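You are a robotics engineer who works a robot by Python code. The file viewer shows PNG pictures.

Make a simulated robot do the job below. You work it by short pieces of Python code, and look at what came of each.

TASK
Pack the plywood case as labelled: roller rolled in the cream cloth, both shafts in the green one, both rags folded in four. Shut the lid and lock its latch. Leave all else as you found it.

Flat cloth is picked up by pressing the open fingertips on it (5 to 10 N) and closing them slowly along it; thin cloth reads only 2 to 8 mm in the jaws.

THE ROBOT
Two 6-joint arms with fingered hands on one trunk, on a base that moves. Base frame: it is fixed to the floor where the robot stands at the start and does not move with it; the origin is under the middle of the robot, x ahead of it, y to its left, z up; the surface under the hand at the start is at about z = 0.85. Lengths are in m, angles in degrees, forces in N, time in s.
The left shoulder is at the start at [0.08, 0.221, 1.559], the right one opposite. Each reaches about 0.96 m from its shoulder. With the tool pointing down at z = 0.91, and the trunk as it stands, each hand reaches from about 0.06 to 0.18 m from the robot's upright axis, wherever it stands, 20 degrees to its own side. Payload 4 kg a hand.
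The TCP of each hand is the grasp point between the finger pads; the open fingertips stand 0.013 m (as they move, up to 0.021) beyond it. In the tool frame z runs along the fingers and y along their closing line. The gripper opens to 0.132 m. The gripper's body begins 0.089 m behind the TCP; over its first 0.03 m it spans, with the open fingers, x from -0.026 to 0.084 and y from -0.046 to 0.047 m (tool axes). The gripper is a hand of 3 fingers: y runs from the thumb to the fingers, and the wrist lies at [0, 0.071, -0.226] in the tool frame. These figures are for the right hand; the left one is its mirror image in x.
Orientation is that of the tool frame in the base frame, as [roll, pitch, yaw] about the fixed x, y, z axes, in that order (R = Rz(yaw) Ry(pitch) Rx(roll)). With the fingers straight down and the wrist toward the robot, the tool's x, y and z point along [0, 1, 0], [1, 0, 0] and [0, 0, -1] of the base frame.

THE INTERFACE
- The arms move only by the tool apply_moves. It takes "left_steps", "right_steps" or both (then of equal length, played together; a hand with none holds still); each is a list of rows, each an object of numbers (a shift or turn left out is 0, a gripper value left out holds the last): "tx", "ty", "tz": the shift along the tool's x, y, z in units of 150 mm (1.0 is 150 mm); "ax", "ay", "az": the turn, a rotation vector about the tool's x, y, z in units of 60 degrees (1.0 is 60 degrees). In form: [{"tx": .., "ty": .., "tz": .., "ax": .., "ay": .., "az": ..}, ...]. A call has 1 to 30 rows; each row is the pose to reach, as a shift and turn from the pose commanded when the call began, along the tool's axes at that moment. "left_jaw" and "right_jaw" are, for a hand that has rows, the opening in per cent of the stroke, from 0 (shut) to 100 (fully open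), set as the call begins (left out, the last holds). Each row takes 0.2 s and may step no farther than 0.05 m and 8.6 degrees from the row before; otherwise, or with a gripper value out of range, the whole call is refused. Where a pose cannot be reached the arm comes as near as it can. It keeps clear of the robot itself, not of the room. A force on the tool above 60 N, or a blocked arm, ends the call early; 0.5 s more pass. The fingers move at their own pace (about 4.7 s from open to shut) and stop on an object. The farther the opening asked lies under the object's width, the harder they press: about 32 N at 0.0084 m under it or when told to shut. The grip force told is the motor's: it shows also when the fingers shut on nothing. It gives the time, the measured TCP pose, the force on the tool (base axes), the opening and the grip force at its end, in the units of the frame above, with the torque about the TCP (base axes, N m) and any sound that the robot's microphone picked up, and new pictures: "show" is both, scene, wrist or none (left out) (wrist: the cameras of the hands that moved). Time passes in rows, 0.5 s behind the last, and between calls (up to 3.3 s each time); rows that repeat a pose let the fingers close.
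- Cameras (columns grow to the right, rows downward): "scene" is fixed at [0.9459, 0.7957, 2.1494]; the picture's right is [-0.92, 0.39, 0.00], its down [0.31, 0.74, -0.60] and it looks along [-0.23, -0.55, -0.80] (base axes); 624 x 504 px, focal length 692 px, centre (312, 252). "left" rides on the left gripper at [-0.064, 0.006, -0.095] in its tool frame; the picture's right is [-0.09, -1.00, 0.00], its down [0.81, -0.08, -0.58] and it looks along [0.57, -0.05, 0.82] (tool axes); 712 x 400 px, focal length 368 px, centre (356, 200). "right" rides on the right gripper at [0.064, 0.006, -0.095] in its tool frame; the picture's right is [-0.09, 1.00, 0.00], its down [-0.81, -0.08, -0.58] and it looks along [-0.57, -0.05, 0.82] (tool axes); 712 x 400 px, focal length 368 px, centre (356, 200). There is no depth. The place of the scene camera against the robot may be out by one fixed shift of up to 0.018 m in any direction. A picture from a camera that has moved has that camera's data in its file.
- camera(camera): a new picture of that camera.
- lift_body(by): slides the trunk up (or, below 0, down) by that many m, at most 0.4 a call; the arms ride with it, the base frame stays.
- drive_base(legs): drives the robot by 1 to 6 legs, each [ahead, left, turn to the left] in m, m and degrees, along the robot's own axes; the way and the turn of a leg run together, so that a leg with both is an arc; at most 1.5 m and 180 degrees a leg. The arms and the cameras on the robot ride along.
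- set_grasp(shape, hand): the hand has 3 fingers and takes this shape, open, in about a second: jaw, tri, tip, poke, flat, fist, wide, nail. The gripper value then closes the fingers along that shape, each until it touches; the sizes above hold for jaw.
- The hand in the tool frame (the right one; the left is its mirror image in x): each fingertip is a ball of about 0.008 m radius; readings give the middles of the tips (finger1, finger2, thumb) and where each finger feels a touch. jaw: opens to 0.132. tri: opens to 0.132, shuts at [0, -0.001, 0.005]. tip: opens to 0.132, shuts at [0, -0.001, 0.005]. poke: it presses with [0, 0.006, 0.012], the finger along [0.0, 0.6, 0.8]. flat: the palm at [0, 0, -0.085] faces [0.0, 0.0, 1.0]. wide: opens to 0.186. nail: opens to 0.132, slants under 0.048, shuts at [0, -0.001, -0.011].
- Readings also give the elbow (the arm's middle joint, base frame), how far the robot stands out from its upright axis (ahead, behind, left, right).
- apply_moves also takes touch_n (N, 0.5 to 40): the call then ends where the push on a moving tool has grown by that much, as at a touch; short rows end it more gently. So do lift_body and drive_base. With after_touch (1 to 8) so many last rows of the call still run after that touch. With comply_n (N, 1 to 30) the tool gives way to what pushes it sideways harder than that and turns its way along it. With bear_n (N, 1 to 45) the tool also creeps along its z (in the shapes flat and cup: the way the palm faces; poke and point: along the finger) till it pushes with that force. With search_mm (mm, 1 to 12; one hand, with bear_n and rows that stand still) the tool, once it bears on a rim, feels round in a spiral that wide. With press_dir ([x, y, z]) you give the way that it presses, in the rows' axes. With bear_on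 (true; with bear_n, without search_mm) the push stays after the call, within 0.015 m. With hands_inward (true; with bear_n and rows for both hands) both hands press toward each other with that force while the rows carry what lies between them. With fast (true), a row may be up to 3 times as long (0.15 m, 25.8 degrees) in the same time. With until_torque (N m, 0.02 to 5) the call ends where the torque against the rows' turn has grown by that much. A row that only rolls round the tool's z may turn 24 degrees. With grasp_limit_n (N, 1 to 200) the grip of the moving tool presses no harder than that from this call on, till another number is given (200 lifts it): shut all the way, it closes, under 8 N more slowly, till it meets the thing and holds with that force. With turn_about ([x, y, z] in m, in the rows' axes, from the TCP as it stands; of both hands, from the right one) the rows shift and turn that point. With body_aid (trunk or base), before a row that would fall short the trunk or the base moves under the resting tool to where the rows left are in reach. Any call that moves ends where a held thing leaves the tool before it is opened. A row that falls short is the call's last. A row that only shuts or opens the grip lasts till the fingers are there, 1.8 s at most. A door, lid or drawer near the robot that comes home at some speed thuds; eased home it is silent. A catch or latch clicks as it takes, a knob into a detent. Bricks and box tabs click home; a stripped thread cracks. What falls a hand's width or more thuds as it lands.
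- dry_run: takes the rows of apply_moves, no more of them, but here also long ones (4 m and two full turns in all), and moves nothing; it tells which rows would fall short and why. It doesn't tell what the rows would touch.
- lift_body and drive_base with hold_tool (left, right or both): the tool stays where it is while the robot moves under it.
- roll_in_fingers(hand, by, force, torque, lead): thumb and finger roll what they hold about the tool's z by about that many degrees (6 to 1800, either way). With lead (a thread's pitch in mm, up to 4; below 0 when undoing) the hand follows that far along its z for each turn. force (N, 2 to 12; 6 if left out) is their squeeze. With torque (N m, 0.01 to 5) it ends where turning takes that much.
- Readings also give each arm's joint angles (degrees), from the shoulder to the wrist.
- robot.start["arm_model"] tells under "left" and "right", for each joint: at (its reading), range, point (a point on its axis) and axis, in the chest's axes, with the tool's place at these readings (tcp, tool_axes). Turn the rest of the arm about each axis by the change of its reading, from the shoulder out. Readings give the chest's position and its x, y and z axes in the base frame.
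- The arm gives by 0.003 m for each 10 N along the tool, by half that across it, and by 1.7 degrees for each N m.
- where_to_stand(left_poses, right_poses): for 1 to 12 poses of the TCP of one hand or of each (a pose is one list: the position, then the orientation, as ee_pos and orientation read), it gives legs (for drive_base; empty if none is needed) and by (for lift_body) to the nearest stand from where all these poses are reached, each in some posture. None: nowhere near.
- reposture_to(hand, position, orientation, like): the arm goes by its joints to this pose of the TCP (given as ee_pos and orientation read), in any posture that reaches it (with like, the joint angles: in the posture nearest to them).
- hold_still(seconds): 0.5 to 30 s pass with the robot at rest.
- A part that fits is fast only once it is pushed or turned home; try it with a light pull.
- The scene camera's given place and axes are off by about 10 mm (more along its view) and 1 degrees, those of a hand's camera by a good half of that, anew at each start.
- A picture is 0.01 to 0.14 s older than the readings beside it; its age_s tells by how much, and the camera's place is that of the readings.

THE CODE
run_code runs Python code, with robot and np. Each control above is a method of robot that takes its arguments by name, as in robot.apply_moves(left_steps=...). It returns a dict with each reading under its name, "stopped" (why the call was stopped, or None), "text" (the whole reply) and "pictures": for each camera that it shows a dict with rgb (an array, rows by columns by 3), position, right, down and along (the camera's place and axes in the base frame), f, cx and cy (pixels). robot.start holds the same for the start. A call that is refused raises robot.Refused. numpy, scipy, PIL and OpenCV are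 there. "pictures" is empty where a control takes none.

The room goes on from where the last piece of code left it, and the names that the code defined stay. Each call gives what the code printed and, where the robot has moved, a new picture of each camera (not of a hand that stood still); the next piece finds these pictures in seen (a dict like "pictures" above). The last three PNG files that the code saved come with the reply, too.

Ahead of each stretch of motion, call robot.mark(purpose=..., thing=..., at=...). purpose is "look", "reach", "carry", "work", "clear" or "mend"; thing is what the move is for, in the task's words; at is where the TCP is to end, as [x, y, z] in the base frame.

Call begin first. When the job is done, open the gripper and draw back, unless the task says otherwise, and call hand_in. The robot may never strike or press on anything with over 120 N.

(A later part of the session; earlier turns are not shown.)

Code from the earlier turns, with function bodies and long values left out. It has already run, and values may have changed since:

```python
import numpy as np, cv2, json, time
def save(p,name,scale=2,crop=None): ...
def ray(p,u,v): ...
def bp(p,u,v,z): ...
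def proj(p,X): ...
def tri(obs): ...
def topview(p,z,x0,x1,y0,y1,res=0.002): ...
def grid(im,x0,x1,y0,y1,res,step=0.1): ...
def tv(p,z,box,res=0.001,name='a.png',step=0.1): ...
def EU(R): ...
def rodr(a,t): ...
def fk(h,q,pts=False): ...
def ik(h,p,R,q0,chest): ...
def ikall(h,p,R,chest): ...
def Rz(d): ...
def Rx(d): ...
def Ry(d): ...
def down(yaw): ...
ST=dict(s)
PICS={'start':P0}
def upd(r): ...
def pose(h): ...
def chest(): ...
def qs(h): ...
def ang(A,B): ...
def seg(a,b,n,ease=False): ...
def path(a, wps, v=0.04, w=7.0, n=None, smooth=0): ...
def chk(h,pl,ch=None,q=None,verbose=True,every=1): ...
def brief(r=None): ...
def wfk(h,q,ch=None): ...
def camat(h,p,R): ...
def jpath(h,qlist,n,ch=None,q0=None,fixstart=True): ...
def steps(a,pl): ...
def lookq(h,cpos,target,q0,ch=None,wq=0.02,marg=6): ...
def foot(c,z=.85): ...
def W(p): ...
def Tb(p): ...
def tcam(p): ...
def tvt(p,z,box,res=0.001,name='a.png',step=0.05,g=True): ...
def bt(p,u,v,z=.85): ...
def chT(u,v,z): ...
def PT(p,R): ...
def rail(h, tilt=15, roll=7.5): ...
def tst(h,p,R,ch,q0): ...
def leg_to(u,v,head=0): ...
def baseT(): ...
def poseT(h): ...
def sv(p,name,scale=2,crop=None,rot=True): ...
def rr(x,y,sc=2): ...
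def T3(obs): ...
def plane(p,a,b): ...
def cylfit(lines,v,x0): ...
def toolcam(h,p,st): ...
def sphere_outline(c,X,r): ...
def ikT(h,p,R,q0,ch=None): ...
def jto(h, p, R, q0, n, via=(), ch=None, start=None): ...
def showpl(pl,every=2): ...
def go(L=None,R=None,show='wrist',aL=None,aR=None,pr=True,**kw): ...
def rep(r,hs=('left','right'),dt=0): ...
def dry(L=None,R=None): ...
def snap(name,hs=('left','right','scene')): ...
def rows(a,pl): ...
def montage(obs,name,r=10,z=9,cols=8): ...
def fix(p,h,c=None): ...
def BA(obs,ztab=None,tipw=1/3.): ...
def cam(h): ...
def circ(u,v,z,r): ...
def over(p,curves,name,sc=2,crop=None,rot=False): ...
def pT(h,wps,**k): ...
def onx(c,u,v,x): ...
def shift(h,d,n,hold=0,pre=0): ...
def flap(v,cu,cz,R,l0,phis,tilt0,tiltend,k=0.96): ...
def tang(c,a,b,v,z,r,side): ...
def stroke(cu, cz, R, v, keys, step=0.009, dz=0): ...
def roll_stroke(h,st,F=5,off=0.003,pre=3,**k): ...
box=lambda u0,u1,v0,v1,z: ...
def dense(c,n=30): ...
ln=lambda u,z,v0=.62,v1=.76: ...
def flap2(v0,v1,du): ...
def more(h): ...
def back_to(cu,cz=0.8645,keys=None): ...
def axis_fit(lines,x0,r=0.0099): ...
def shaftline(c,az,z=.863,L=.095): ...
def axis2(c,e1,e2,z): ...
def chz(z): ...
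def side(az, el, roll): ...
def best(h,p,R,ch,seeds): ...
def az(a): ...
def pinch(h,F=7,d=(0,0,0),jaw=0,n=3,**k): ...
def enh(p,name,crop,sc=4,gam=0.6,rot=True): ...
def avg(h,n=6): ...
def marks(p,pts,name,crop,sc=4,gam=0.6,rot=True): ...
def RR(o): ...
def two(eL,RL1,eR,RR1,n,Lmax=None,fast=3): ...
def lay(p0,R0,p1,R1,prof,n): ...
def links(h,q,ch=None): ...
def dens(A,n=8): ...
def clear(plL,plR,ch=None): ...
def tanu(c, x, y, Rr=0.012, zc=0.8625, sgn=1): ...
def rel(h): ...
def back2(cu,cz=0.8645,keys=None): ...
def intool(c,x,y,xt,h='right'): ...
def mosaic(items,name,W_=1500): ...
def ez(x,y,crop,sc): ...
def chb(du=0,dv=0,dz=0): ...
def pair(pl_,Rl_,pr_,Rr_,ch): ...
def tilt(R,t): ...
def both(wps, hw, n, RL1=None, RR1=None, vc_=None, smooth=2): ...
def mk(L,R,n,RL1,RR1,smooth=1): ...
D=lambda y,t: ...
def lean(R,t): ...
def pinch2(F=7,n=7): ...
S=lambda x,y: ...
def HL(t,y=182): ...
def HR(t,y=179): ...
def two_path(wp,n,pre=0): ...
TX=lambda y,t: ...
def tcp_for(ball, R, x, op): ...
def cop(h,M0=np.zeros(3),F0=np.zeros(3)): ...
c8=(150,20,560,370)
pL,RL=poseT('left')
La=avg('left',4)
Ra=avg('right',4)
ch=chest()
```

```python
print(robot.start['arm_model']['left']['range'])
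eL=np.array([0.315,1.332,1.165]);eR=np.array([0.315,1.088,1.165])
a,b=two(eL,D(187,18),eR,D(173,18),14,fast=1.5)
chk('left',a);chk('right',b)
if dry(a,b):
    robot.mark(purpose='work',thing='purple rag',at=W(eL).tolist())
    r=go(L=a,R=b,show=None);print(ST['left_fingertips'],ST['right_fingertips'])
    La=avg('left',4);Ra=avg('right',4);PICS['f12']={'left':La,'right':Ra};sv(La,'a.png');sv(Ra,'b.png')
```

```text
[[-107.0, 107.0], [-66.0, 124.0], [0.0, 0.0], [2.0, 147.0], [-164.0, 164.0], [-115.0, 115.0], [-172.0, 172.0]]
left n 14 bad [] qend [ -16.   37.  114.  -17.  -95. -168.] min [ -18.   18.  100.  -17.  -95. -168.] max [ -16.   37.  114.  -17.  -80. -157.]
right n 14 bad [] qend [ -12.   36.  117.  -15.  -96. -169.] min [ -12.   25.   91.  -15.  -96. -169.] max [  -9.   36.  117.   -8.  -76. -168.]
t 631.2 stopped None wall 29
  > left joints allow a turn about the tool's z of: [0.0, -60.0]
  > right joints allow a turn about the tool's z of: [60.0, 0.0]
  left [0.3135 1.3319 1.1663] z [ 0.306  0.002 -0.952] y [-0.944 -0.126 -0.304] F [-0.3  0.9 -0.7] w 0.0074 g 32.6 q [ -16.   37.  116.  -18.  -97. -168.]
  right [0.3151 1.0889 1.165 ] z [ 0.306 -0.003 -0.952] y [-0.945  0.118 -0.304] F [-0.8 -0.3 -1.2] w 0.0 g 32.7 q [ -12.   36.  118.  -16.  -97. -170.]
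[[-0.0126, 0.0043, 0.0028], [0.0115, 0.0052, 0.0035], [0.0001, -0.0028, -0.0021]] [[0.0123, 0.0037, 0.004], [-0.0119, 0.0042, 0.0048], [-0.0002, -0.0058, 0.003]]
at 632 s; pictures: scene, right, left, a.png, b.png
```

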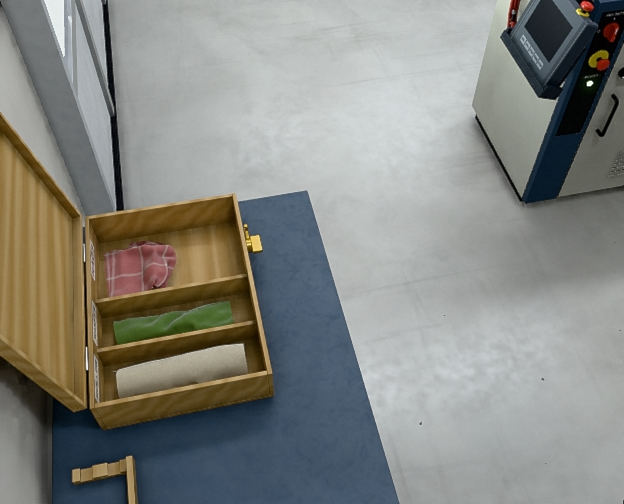

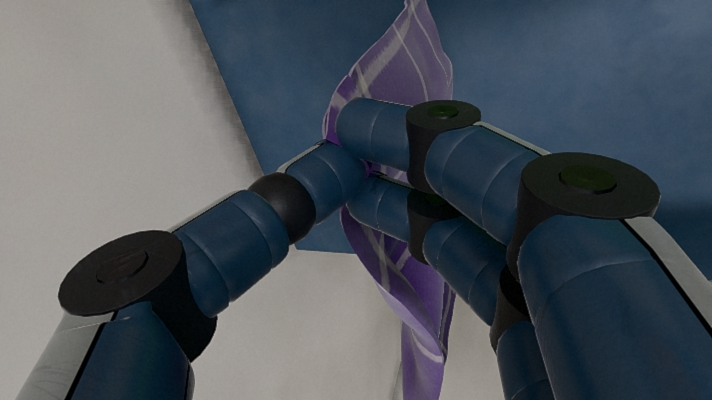

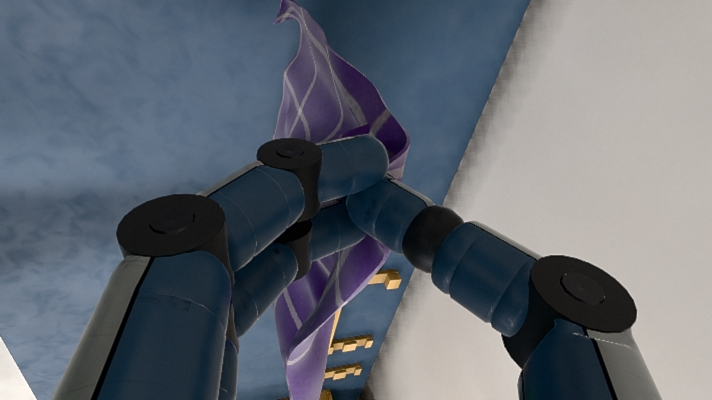

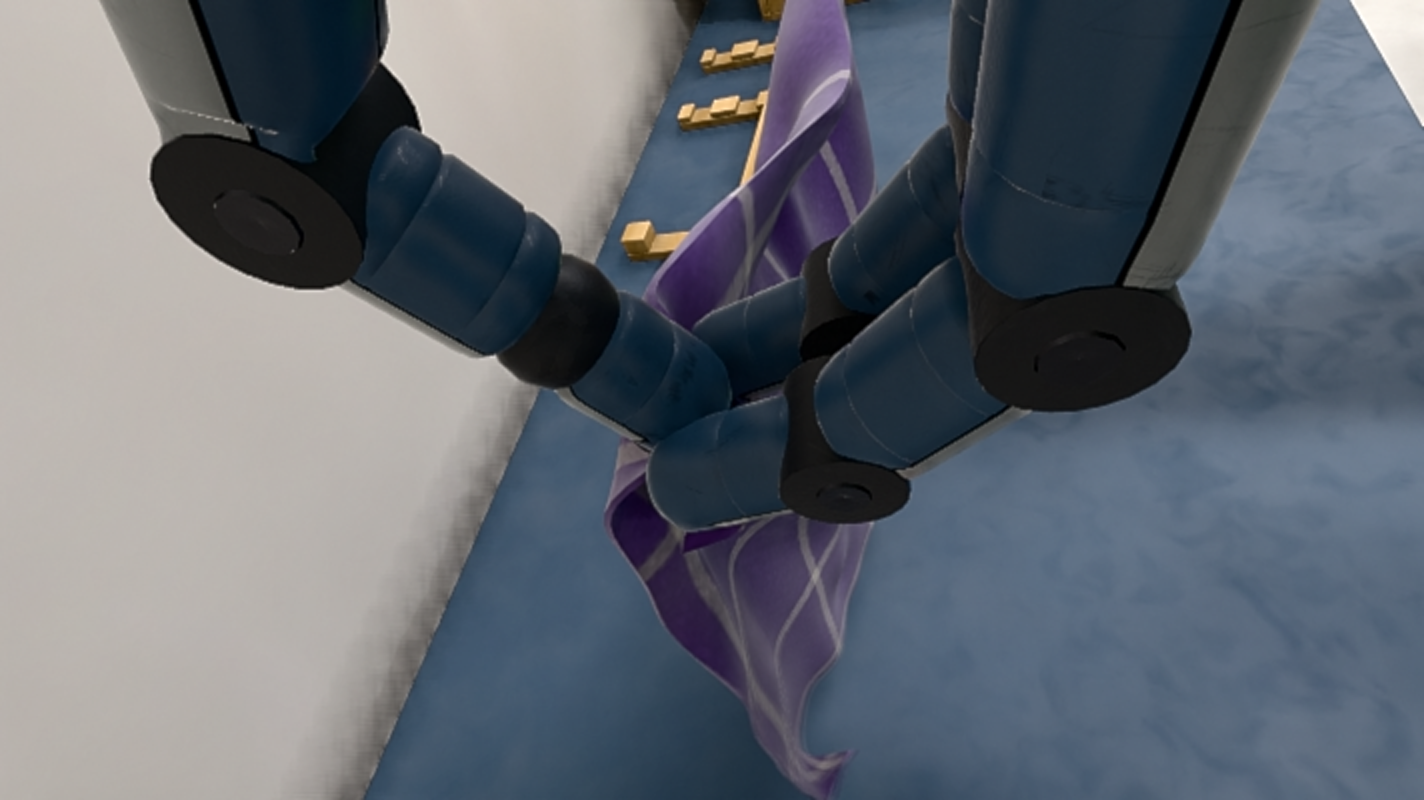

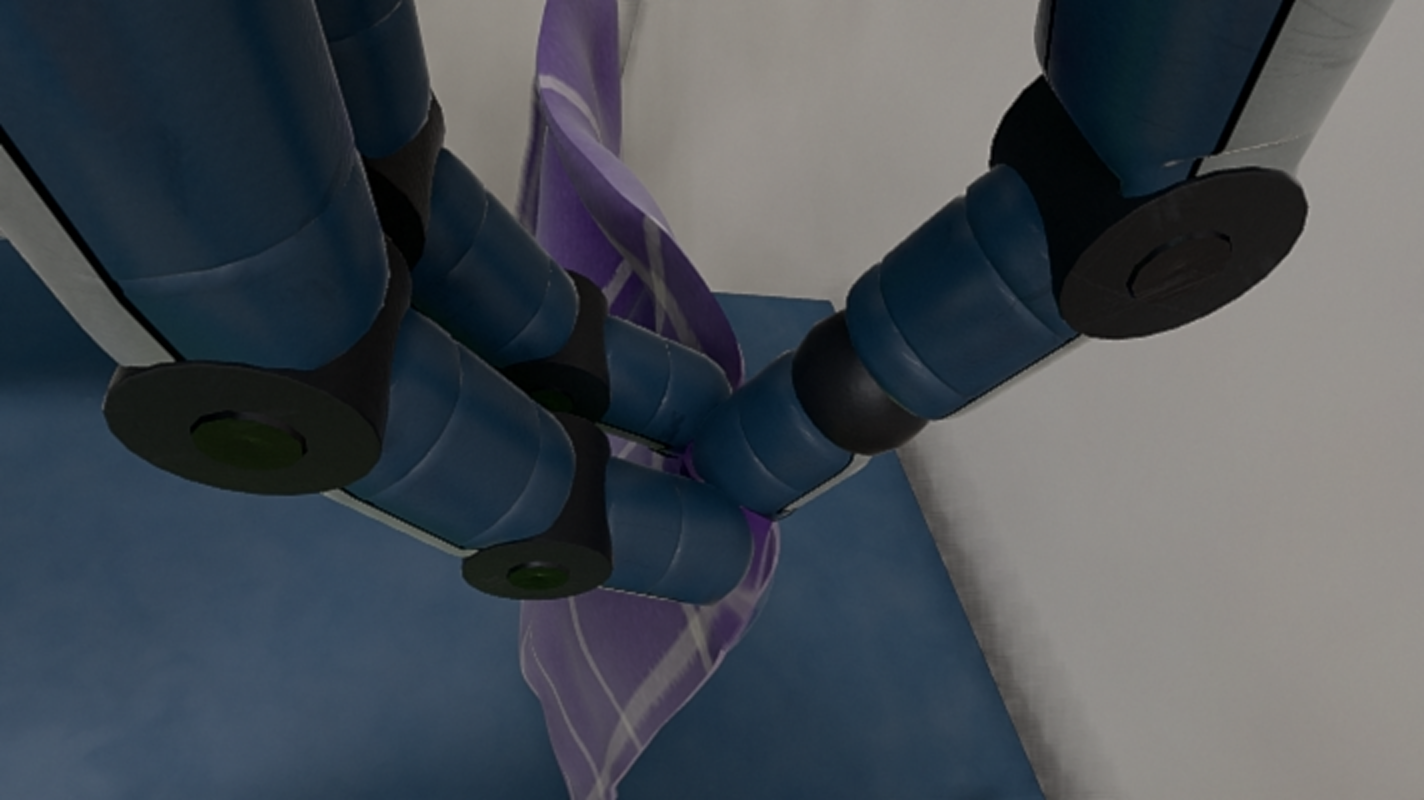

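```python
La=avg('left',8);Ra=avg('right',8);PICS['f12']={'left':La,'right':Ra}
cc=(240,230,480,400)
marks(La,{'a':[0.315,1.35,0.88],'b':[0.315,1.30,0.88],'c':[0.365,1.35,0.88],'d':[0.315,1.35,1.0]},'a.png',cc,5)
marks(Ra,{'a':[0.315,1.07,0.88],'b':[0.315,1.12,0.88],'c':[0.365,1.07,0.88],'d':[0.315,1.07,1.0]},'b.png',cc,5)
mosaic([(La,(280,0,480,200),3.5),(Ra,(220,0,420,200),3.5)],'c.png')
for z in (0.86,0.88,0.9,0.92): print(z,np.round(bt(La,*rr(852,750),z),3),np.round(bt(La,*rr(830,798),z),3),np.round(bt(Ra,*rr(595,798),z),3))
```

```text
0.86 [0.34  1.315 0.86 ] [0.348 1.338 0.86 ] [0.358 1.095 0.86 ]
0.88 [0.336 1.319 0.88 ] [0.344 1.341 0.88 ] [0.354 1.092 0.88 ]
0.9 [0.333 1.323 0.9  ] [0.34  1.343 0.9  ] [0.35  1.089 0.9  ]
0.92 [0.329 1.327 0.92 ] [0.336 1.346 0.92 ] [0.346 1.086 0.92 ]
at 636 s; pictures: a.png, b.png, c.png
```

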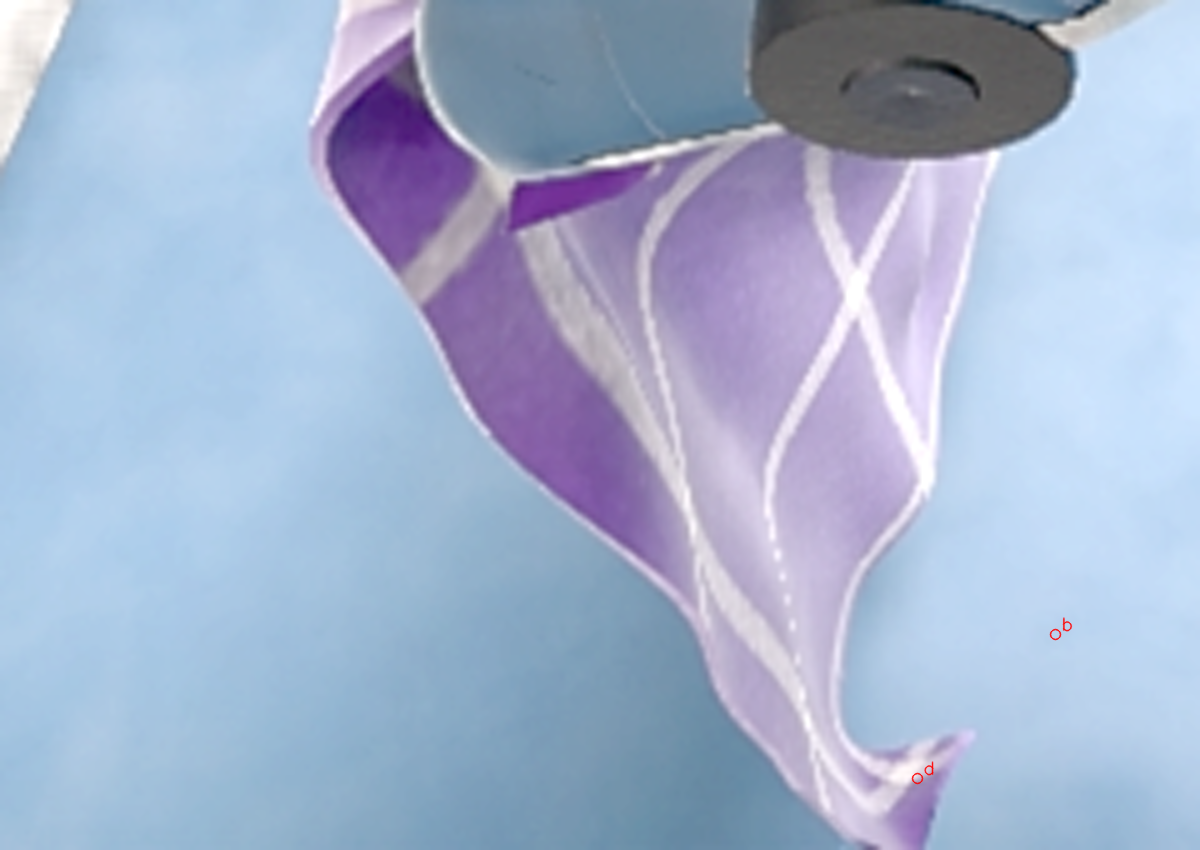

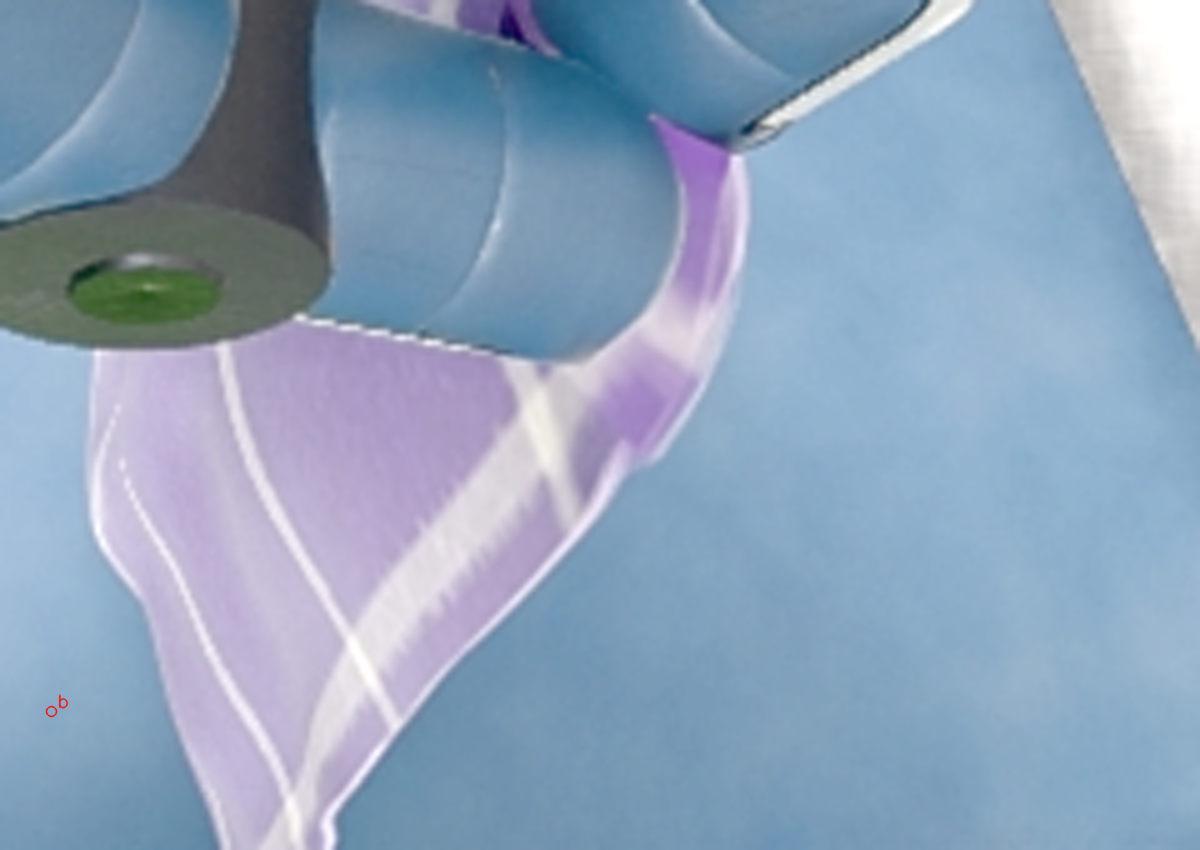

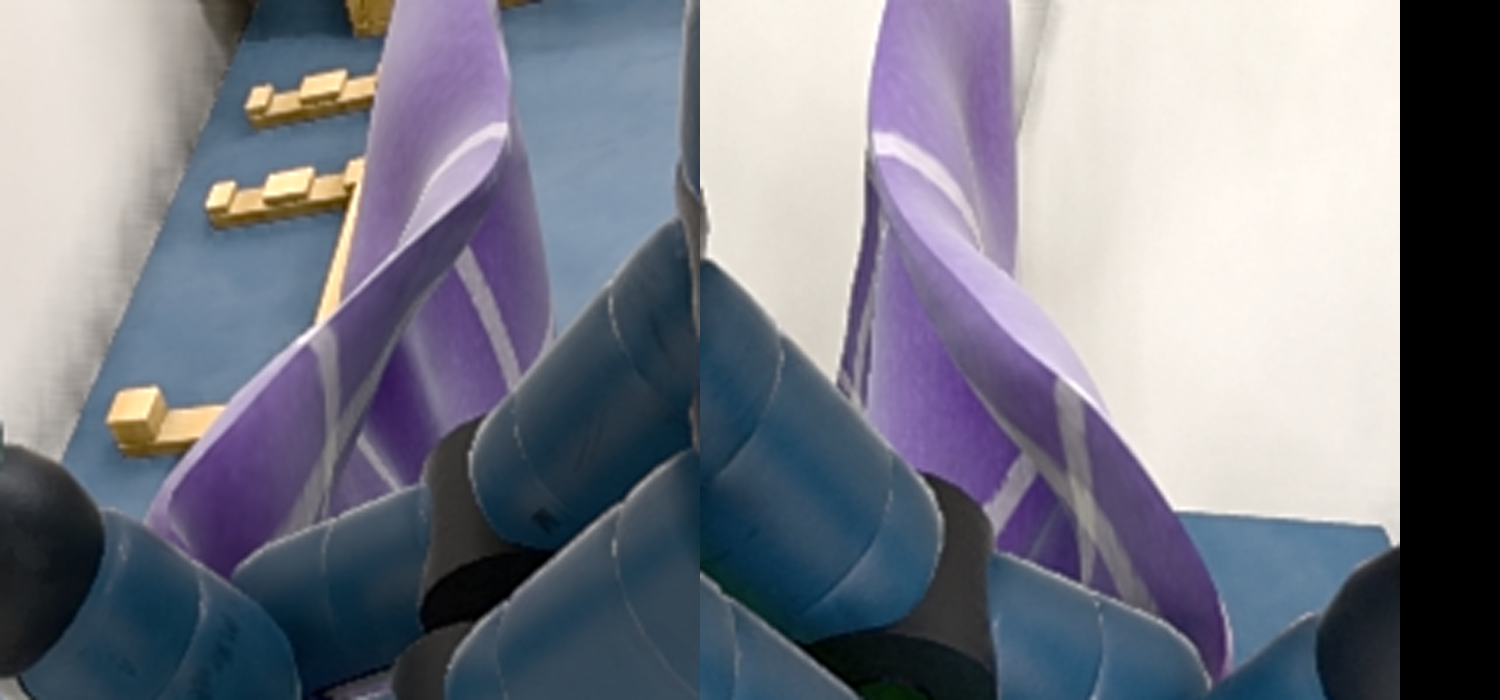

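```python
a,b=both([(0.315,1.105)],0.1225,5,D(187,13),D(173,13),smooth=0)
b=[(p+np.array([0,0,-0.005*(i+1)/5]),R) for i,(p,R) in enumerate(b)]
robot.mark(purpose='work',thing='purple rag',at=W([0.315,1.333,1.105]).tolist())
r=go(L=a,R=b,show=None)
La=avg('left',6);Ra=avg('right',6);PICS['f13']={'left':La,'right':Ra}
cc=(230,200,480,400);mosaic([(La,cc,3),(Ra,cc,3)],'a.png')
```

```text
t 637.0 stopped None wall 11
  > left joints allow a turn about the tool's z of: [0.0, -60.0]
  > right joints allow a turn about the tool's z of: [60.0, 0.0]
  left [0.3153 1.333  1.1045] z [ 0.228  0.002 -0.974] y [-0.966 -0.121 -0.227] F [-0.2  0.8  0.2] w 0.0074 g 31.9 q [ -16.   33.  112.  -16.  -93. -166.]
  right [0.315  1.0882 1.0997] z [ 0.232  0.005 -0.973] y [-0.966  0.121 -0.23 ] F [-0.6 -0.2 -0.1] w 0.0 g 32.1 q [ -12.   31.  114.  -14.  -93. -168.]
at 638 s; pictures: scene, right, left, a.png
```

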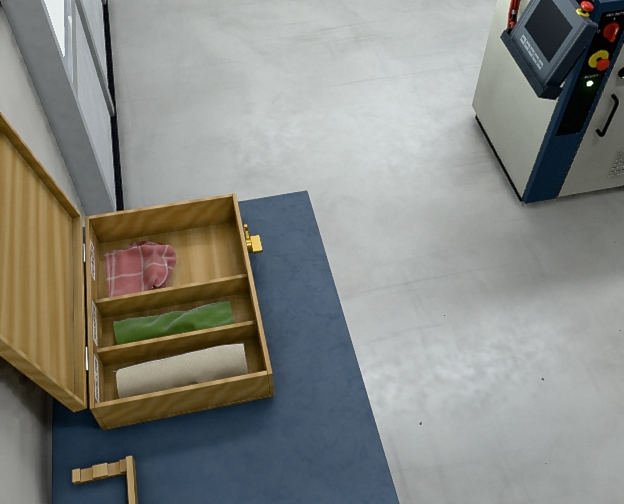

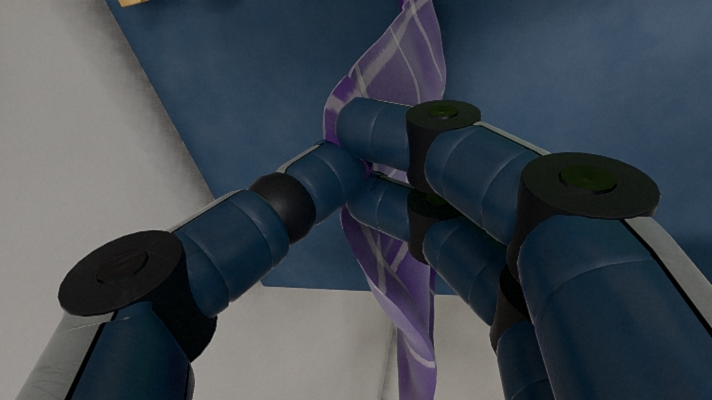

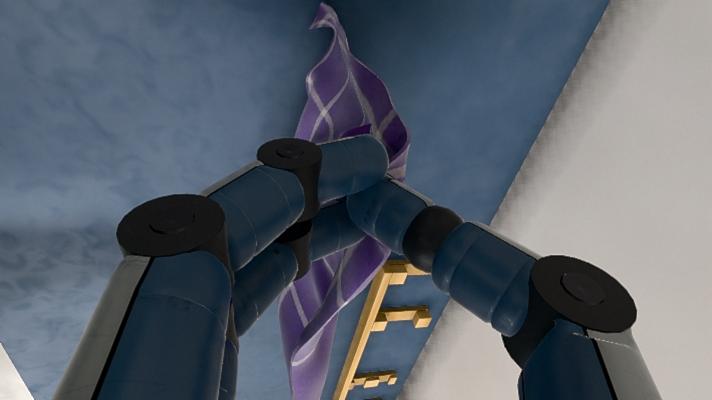

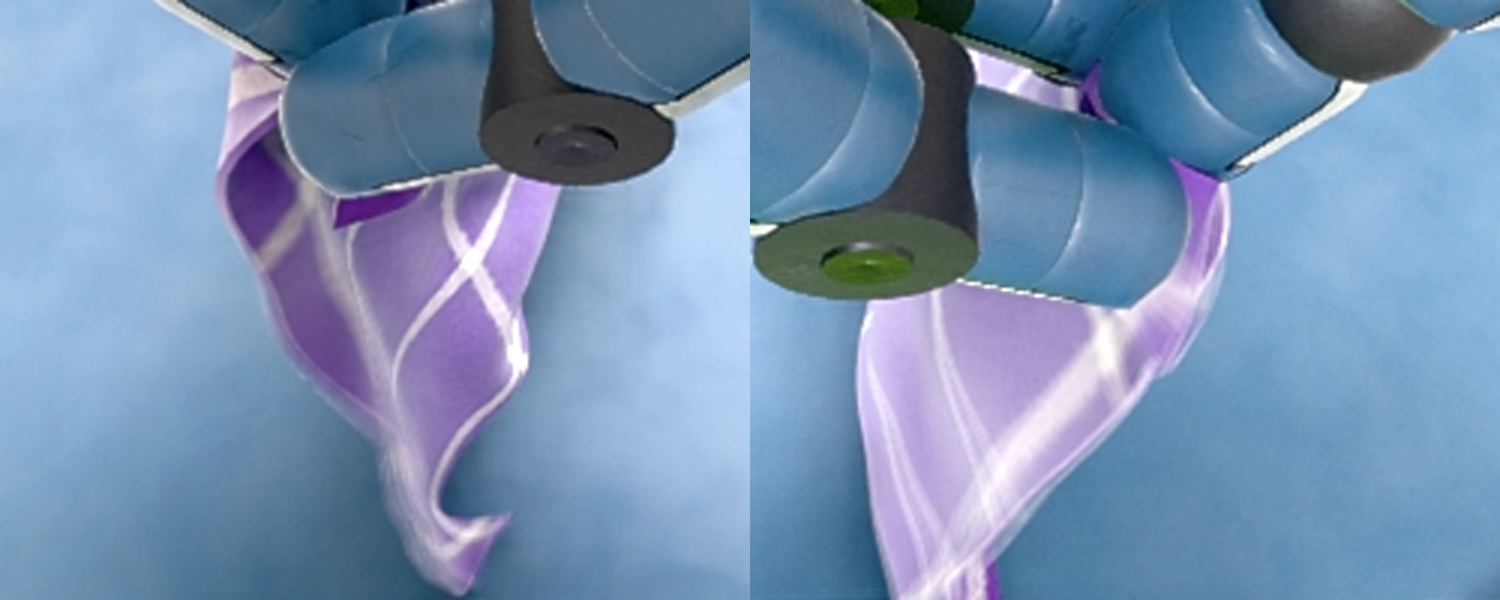

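```python
a,b=both([(0.27,1.108),(0.195,1.103)],[0,0.1225,0.0025],8,D(187,15),D(173,15),smooth=1)
chk('left',a);chk('right',b)
robot.mark(purpose='work',thing='purple rag',at=W([0.195,1.333,1.105]).tolist())
r=go(L=a,R=b,show=None)
La=avg('left',6);Ra=avg('right',6);PICS['f14']={'left':La,'right':Ra}
sv(La,'a.png');sv(Ra,'b.png')
```

```text
left n 8 bad [] qend [ -20.   21.  134.  -21. -102. -167.] min [ -20.   21.  114.  -21. -102. -167.] max [ -16.   32.  134.  -17.  -94. -167.]
right n 8 bad [] qend [ -16.   19.  136.  -18. -102. -168.] min [ -16.   19.  116.  -18. -102. -168.] max [ -12.   30.  136.  -14.  -94. -168.]
t 639.8 stopped None wall 16
  > left joints allow a turn about the tool's z of: [0.0, -40.0]
  > right joints allow a turn about the tool's z of: [40.0, 0.0]
  left [0.1952 1.3327 1.1055] z [ 0.259 -0.001 -0.966] y [-0.959 -0.123 -0.257] F [-0.3  0.1 -0.3] w 0.0074 g 32.1 q [ -21.   20.  135.  -21. -102. -167.]
  right [0.1952 1.0883 1.1007] z [ 0.253 -0.008 -0.967] y [-0.96   0.126 -0.252] F [-0.7 -0.7 -0.7] w 0.0 g 31.8 q [ -16.   19.  137.  -19. -102. -169.]
at 640 s; pictures: scene, right, left, a.png, b.png
```

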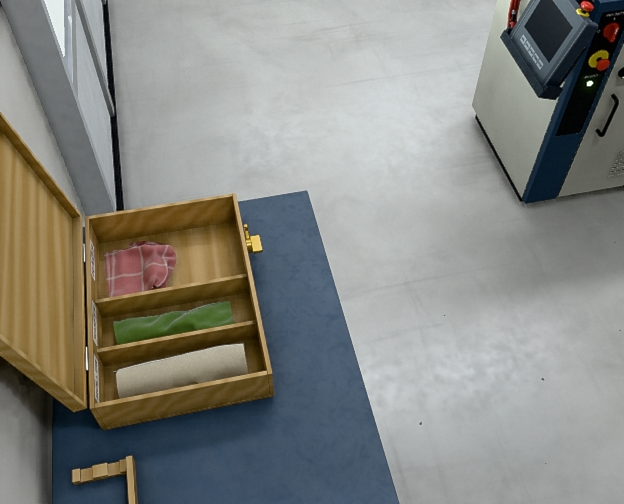

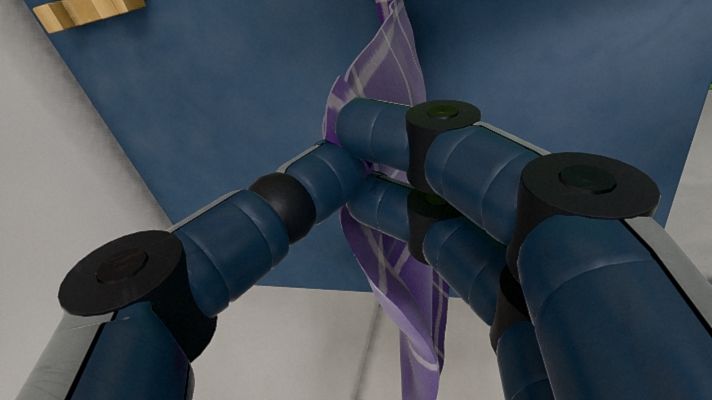

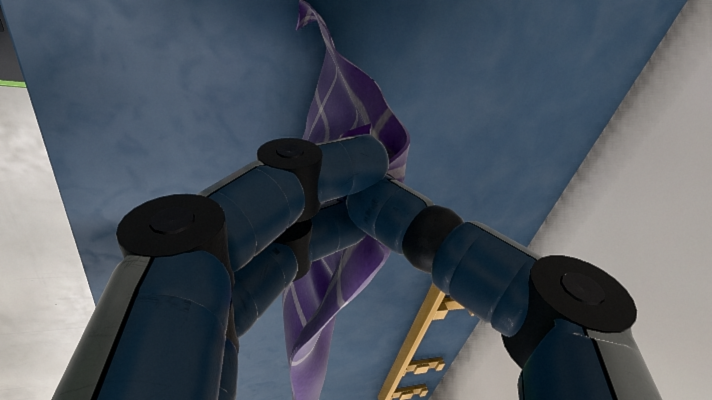

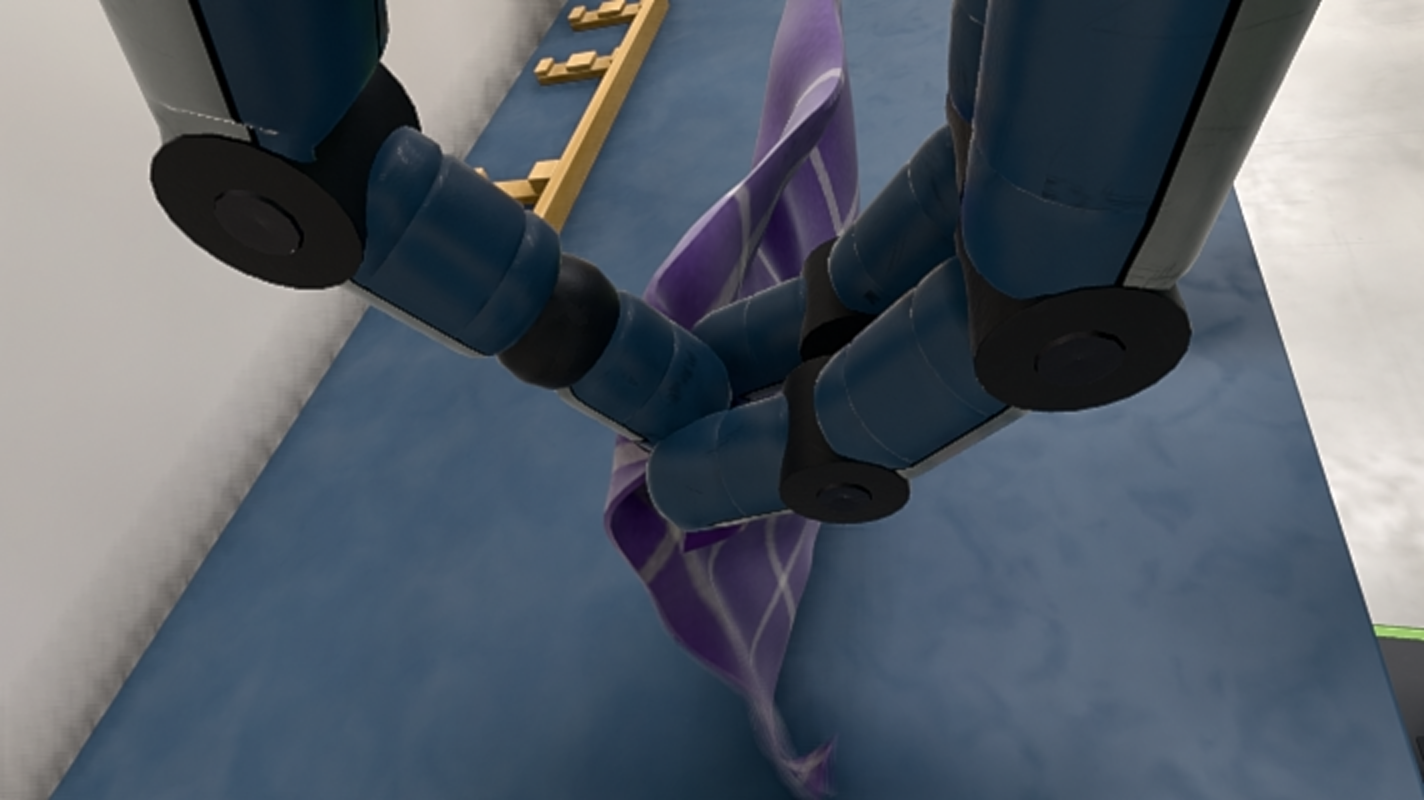

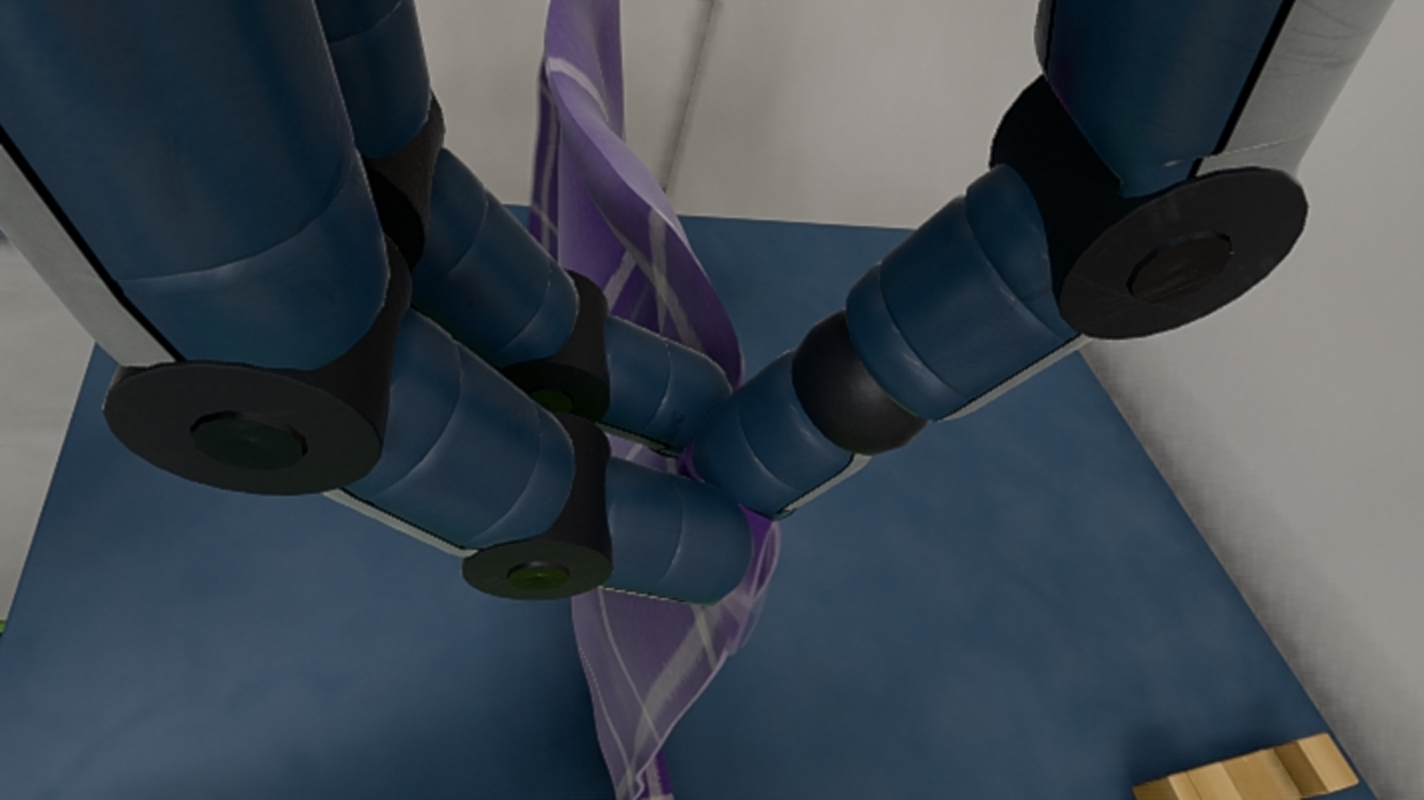

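```python
mosaic([(La,(330,270,450,400),6),(Ra,(260,270,380,400),6)],'a.png')
for z in (0.852,0.865,0.88): print(z,np.round(bt(La,*rr(835,738),z),3),np.round(bt(La,*rr(820,798),z),3),np.round(bt(La,*rr(775,700),z),3),np.round(bt(La,*rr(815,540),z),3),'R',np.round(bt(Ra,*rr(615,798),z),3),np.round(bt(Ra,*rr(672,798),z),3),np.round(bt(Ra,*rr(573,610),z),3))
```

```text
0.852 [0.207 1.322 0.852] [0.21  1.346 0.852] [0.235 1.311 0.852] [0.228 1.23  0.852] R [0.22  1.083 0.852] [0.243 1.079 0.852] [0.213 1.163 0.852]
0.865 [0.205 1.325 0.865] [0.208 1.348 0.865] [0.232 1.314 0.865] [0.225 1.237 0.865] R [0.218 1.081 0.865] [0.24  1.077 0.865] [0.211 1.158 0.865]
0.88 [0.203 1.328 0.88 ] [0.206 1.35  0.88 ] [0.229 1.318 0.88 ] [0.222 1.244 0.88 ] R [0.215 1.079 0.88 ] [0.236 1.075 0.88 ] [0.209 1.152 0.88 ]
at 640 s; pictures: a.png
```

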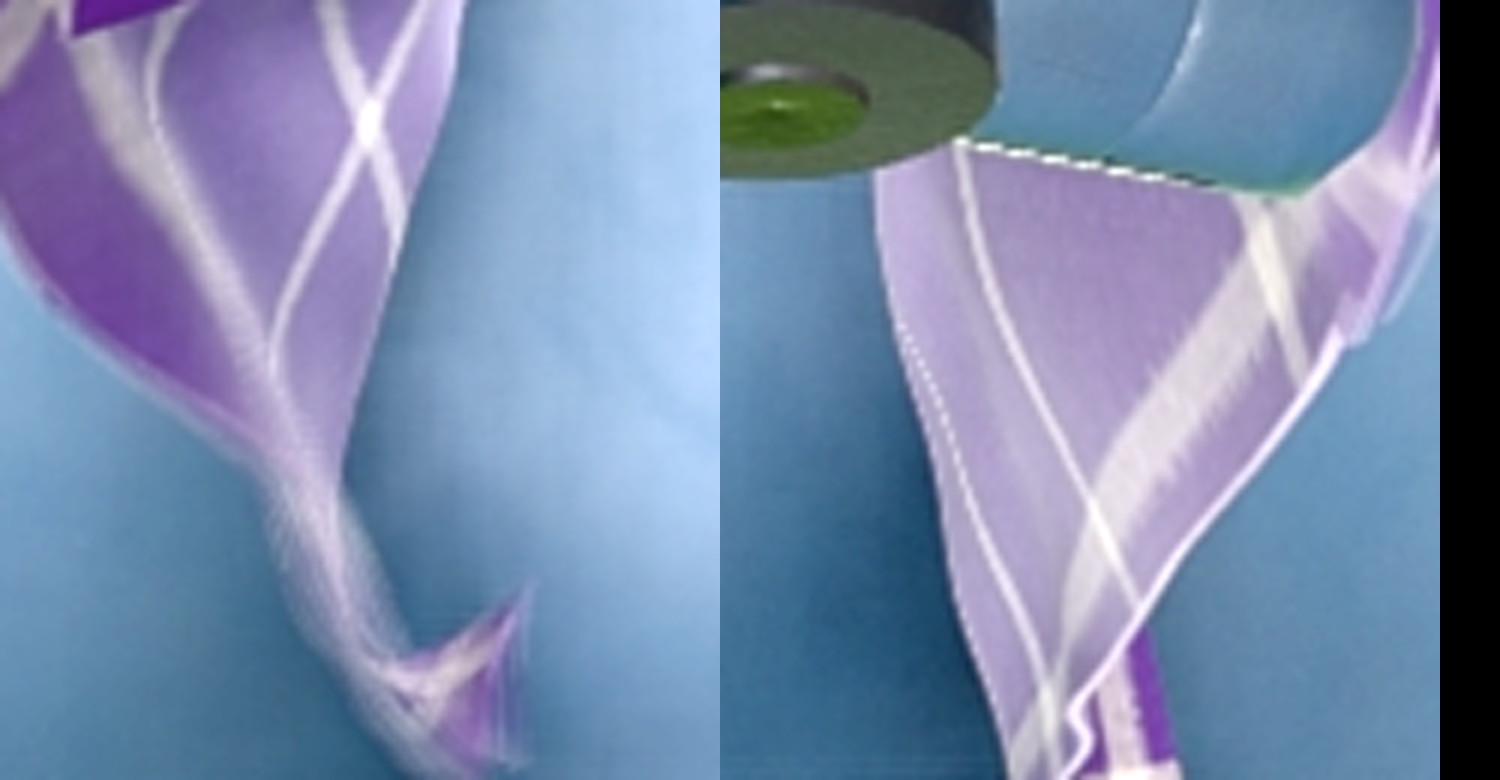

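```python
ch=chest()
for u,z,t in [(0.13,1.07,14),(0.10,1.05,12),(0.06,1.0,8),(0.03,0.945,0),(0.03,0.945,8),(0.03,0.945,16),(0.09,0.97,8),(0.15,0.876,0)]:
    print(u,z,t,pair([u,1.334,z],D(187,t),[u,1.09,z],D(173,t),ch))
```

```text
0.13 1.07 14 ([-24.0, 10.0, 143.0, -24.0, -102.0, -165.0], np.float64(0.0), [-20.0, 8.0, 145.0, -21.0, -102.0, -166.0], np.float64(0.0), np.float64(0.227))
0.1 1.05 12 ([-26.0, 4.0, 146.0, -25.0, -102.0, -163.0], np.float64(0.0), [-22.0, 3.0, 148.0, -22.0, -102.0, -165.0], np.float64(0.0), np.float64(0.227))
0.06 1.0 8 ([-29.0, -5.0, 146.0, -25.0, -98.0, -158.0], np.float64(0.0), [-24.0, -7.0, 148.0, -23.0, -97.0, -160.0], np.float64(0.0), np.float64(0.227))
0.03 0.945 0 ([-29.0, -11.0, 142.0, -22.0, -96.0, -154.0], np.float64(0.0), [-24.0, -13.0, 144.0, -20.0, -95.0, -156.0], np.float64(0.0), np.float64(0.227))
0.03 0.945 8 ([-33.0, -17.0, 145.0, -27.0, -87.0, -150.0], np.float64(0.0), [-28.0, -19.0, 146.0, -25.0, -85.0, -152.0], np.float64(0.0), np.float64(0.227))
0.03 0.945 16 ([-37.0, -23.0, 146.0, -34.0, -78.0, -143.0], np.float64(0.0), [-32.0, -26.0, 147.0, -32.0, -75.0, -145.0], np.float64(0.0), np.float64(0.227))
0.09 0.97 8 ([-26.0, -5.0, 140.0, -23.0, -91.0, -157.0], np.float64(0.0), [-21.0, -7.0, 142.0, -20.0, -90.0, -159.0], np.float64(0.0), np.float64(0.227))
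0.15 0.876 0 ([-20.0, 0.0, 118.0, -17.0, -81.0, -157.0], np.float64(0.0), [-16.0, -2.0, 120.0, -15.0, -81.0, -159.0], np.float64(0.0), np.float64(0.227))
at 640 s; pictures: none, as the robot has not moved
```

```python
pL,RL=poseT('left');pR,RR_=poseT('right')
a=pT('left',[([0.185,1.333,1.075],D(187,12)),([0.130,1.333,1.058],D(187,9))],n=7,smooth=1)
b=pT('right',[([0.185,1.0885,1.088],D(173,12)),([0.130,1.0885,1.072],D(173,9))],n=7,smooth=1)
chk('left',a);chk('right',b);print([round(float(np.linalg.norm(x[0]-y[0])),3) for x,y in zip(a,b)])
if dry(a,b):
    robot.mark(purpose='work',thing='purple rag',at=W([0.13,1.333,1.058]).tolist())
    r=go(L=a,R=b,show=None)
    La=avg('left',6);Ra=avg('right',6);PICS['f15']={'left':La,'right':Ra}
    cc=(230,200,480,400);mosaic([(La,cc,3),(Ra,cc,3)],'a.png')
```

```text
left n 7 bad [] qend [ -23.   11.  140.  -22. -105. -165.] min [ -23.   11.  134.  -22. -105. -166.] max [ -20.   19.  140.  -20. -101. -165.]
right n 7 bad [] qend [ -18.   12.  143.  -20. -108. -168.] min [ -18.   12.  136.  -20. -108. -168.] max [ -16.   18.  143.  -18. -103. -168.]
[0.244, 0.245, 0.245, 0.245, 0.245, 0.245, 0.245]
t 645.6 stopped None wall 16
  > left joints allow a turn about the tool's z of: [10.0, -30.0]
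  > right joints allow a turn about the tool's z of: [30.0, 0.0]
  left [0.1295 1.3338 1.0581] z [ 0.161  0.004 -0.987] y [-0.98  -0.121 -0.16 ] F [-0.5  0.1 -0.4] w 0.0074 g 32.1 q [ -24.   11.  141.  -22. -105. -165.]
  right [0.1297 1.0883 1.0727] z [ 0.156  0.001 -0.988] y [-0.981  0.118 -0.155] F [-0.1 -0.7 -0.4] w 0.0 g 32.4 q [ -19.   12.  144.  -20. -108. -168.]
at 646 s; pictures: scene, right, left, a.png
```

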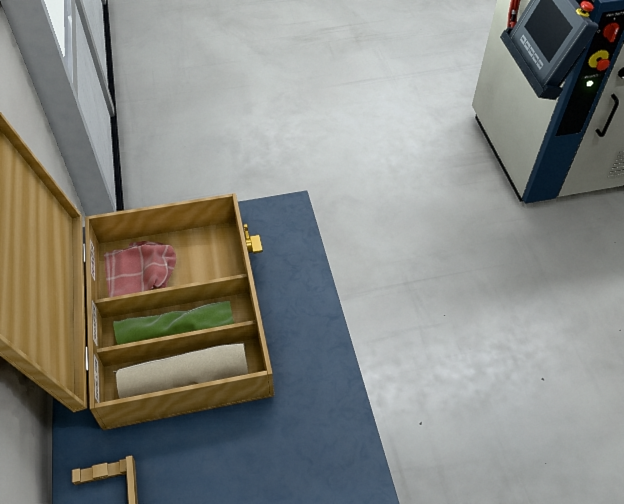

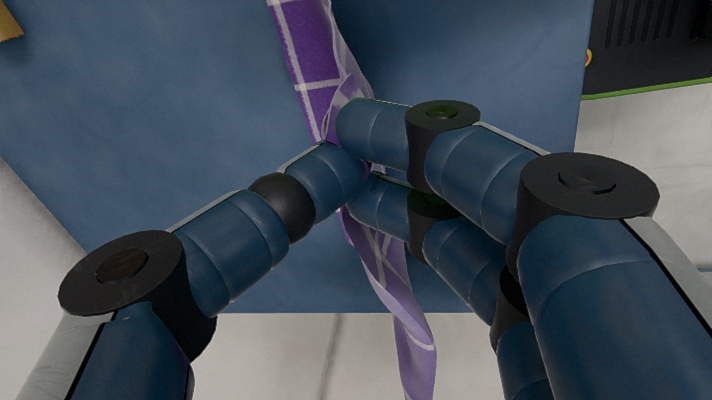

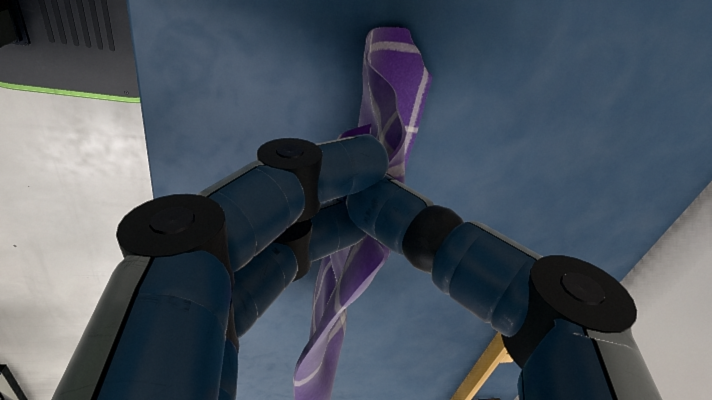

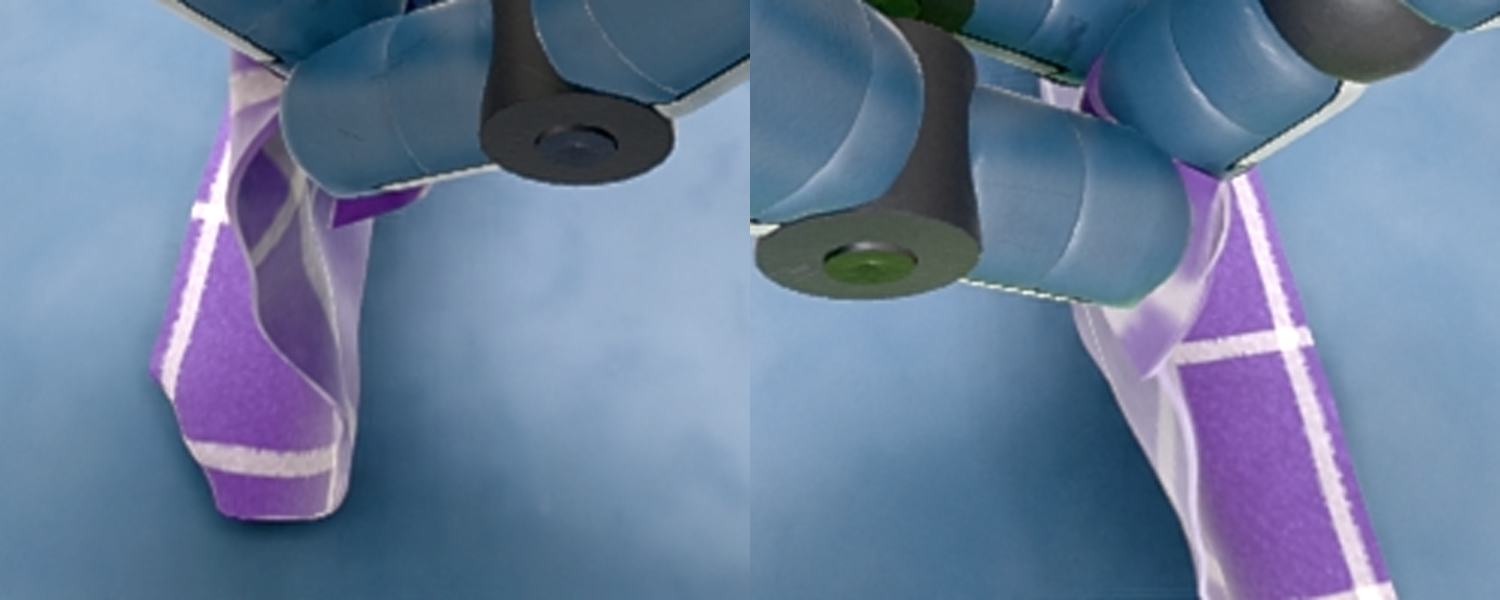

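```python
for n,(x,y) in dict(a=(152,365),b=(192,210),c=(222,515),d=(335,515),e=(362,380)).items(): print('L',n,np.round(bt(La,*ez(x,y,cc,3),0.853),3))
for n,(x,y) in dict(a=(1392,590),b=(1310,335),c=(1260,175),d=(1200,590),e=(1085,350)).items(): print('R',n,np.round(bt(Ra,*ez(x-750,y,cc,3),0.853),3))
```

```text
L a [0.23  1.318 0.853]
L b [0.233 1.271 0.853]
L c [0.198 1.352 0.853]
L d [0.169 1.347 0.853]
L e [0.17  1.313 0.853]
R a [0.231 1.061 0.853]
R b [0.231 1.129 0.853]
R c [0.231 1.182 0.853]
R d [0.181 1.071 0.853]
R e [0.164 1.136 0.853]
at 646 s; pictures: none, as the robot has not moved
```

```python
a=pT('left',[([0.072,1.326,0.948],D(187,0))],n=7)
b=pT('right',[([0.068,1.081,0.950],D(173,0))],n=7)
chk('left',a);chk('right',b)
if dry(a,b):
    robot.mark(purpose='work',thing='purple rag',at=W([0.072,1.326,0.948]).tolist())
    r=go(L=a,R=b,show=None)
    La=avg('left',6);Ra=avg('right',6);PICS['f16']={'left':La,'right':Ra}
    sv(La,'a.png');sv(Ra,'b.png')
```

```text
left n 7 bad [] qend [ -26.   -4.  136.  -20.  -96. -156.] min [ -26.   -4.  136.  -22. -104. -164.] max [ -24.    9.  140.  -20.  -96. -156.]
right n 7 bad [] qend [ -19.   -7.  140.  -17.  -95. -161.] min [ -19.   -7.  140.  -19. -106. -167.] max [ -18.    9.  143.  -17.  -95. -161.]
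t 651.4 stopped None wall 12
  > left joints allow a turn about the tool's z of: [10.0, -40.0]
  > right joints allow a turn about the tool's z of: [40.0, -10.0]
  left [0.0719 1.3262 0.9482] z [ 0.002 -0.005 -1.   ] y [-0.993 -0.122 -0.002] F [-0.3 -0.4  0.2] w 0.0074 g 32.3 q [ -26.   -5.  137.  -20.  -96. -156.]
  right [0.0678 1.0812 0.9495] z [ 0.007  0.001 -1.   ] y [-0.993  0.118 -0.007] F [-0.  -0.3  0.1] w 0.0 g 32.4 q [ -19.   -8.  141.  -17.  -95. -160.]
at 652 s; pictures: scene, right, left, a.png, b.png
```

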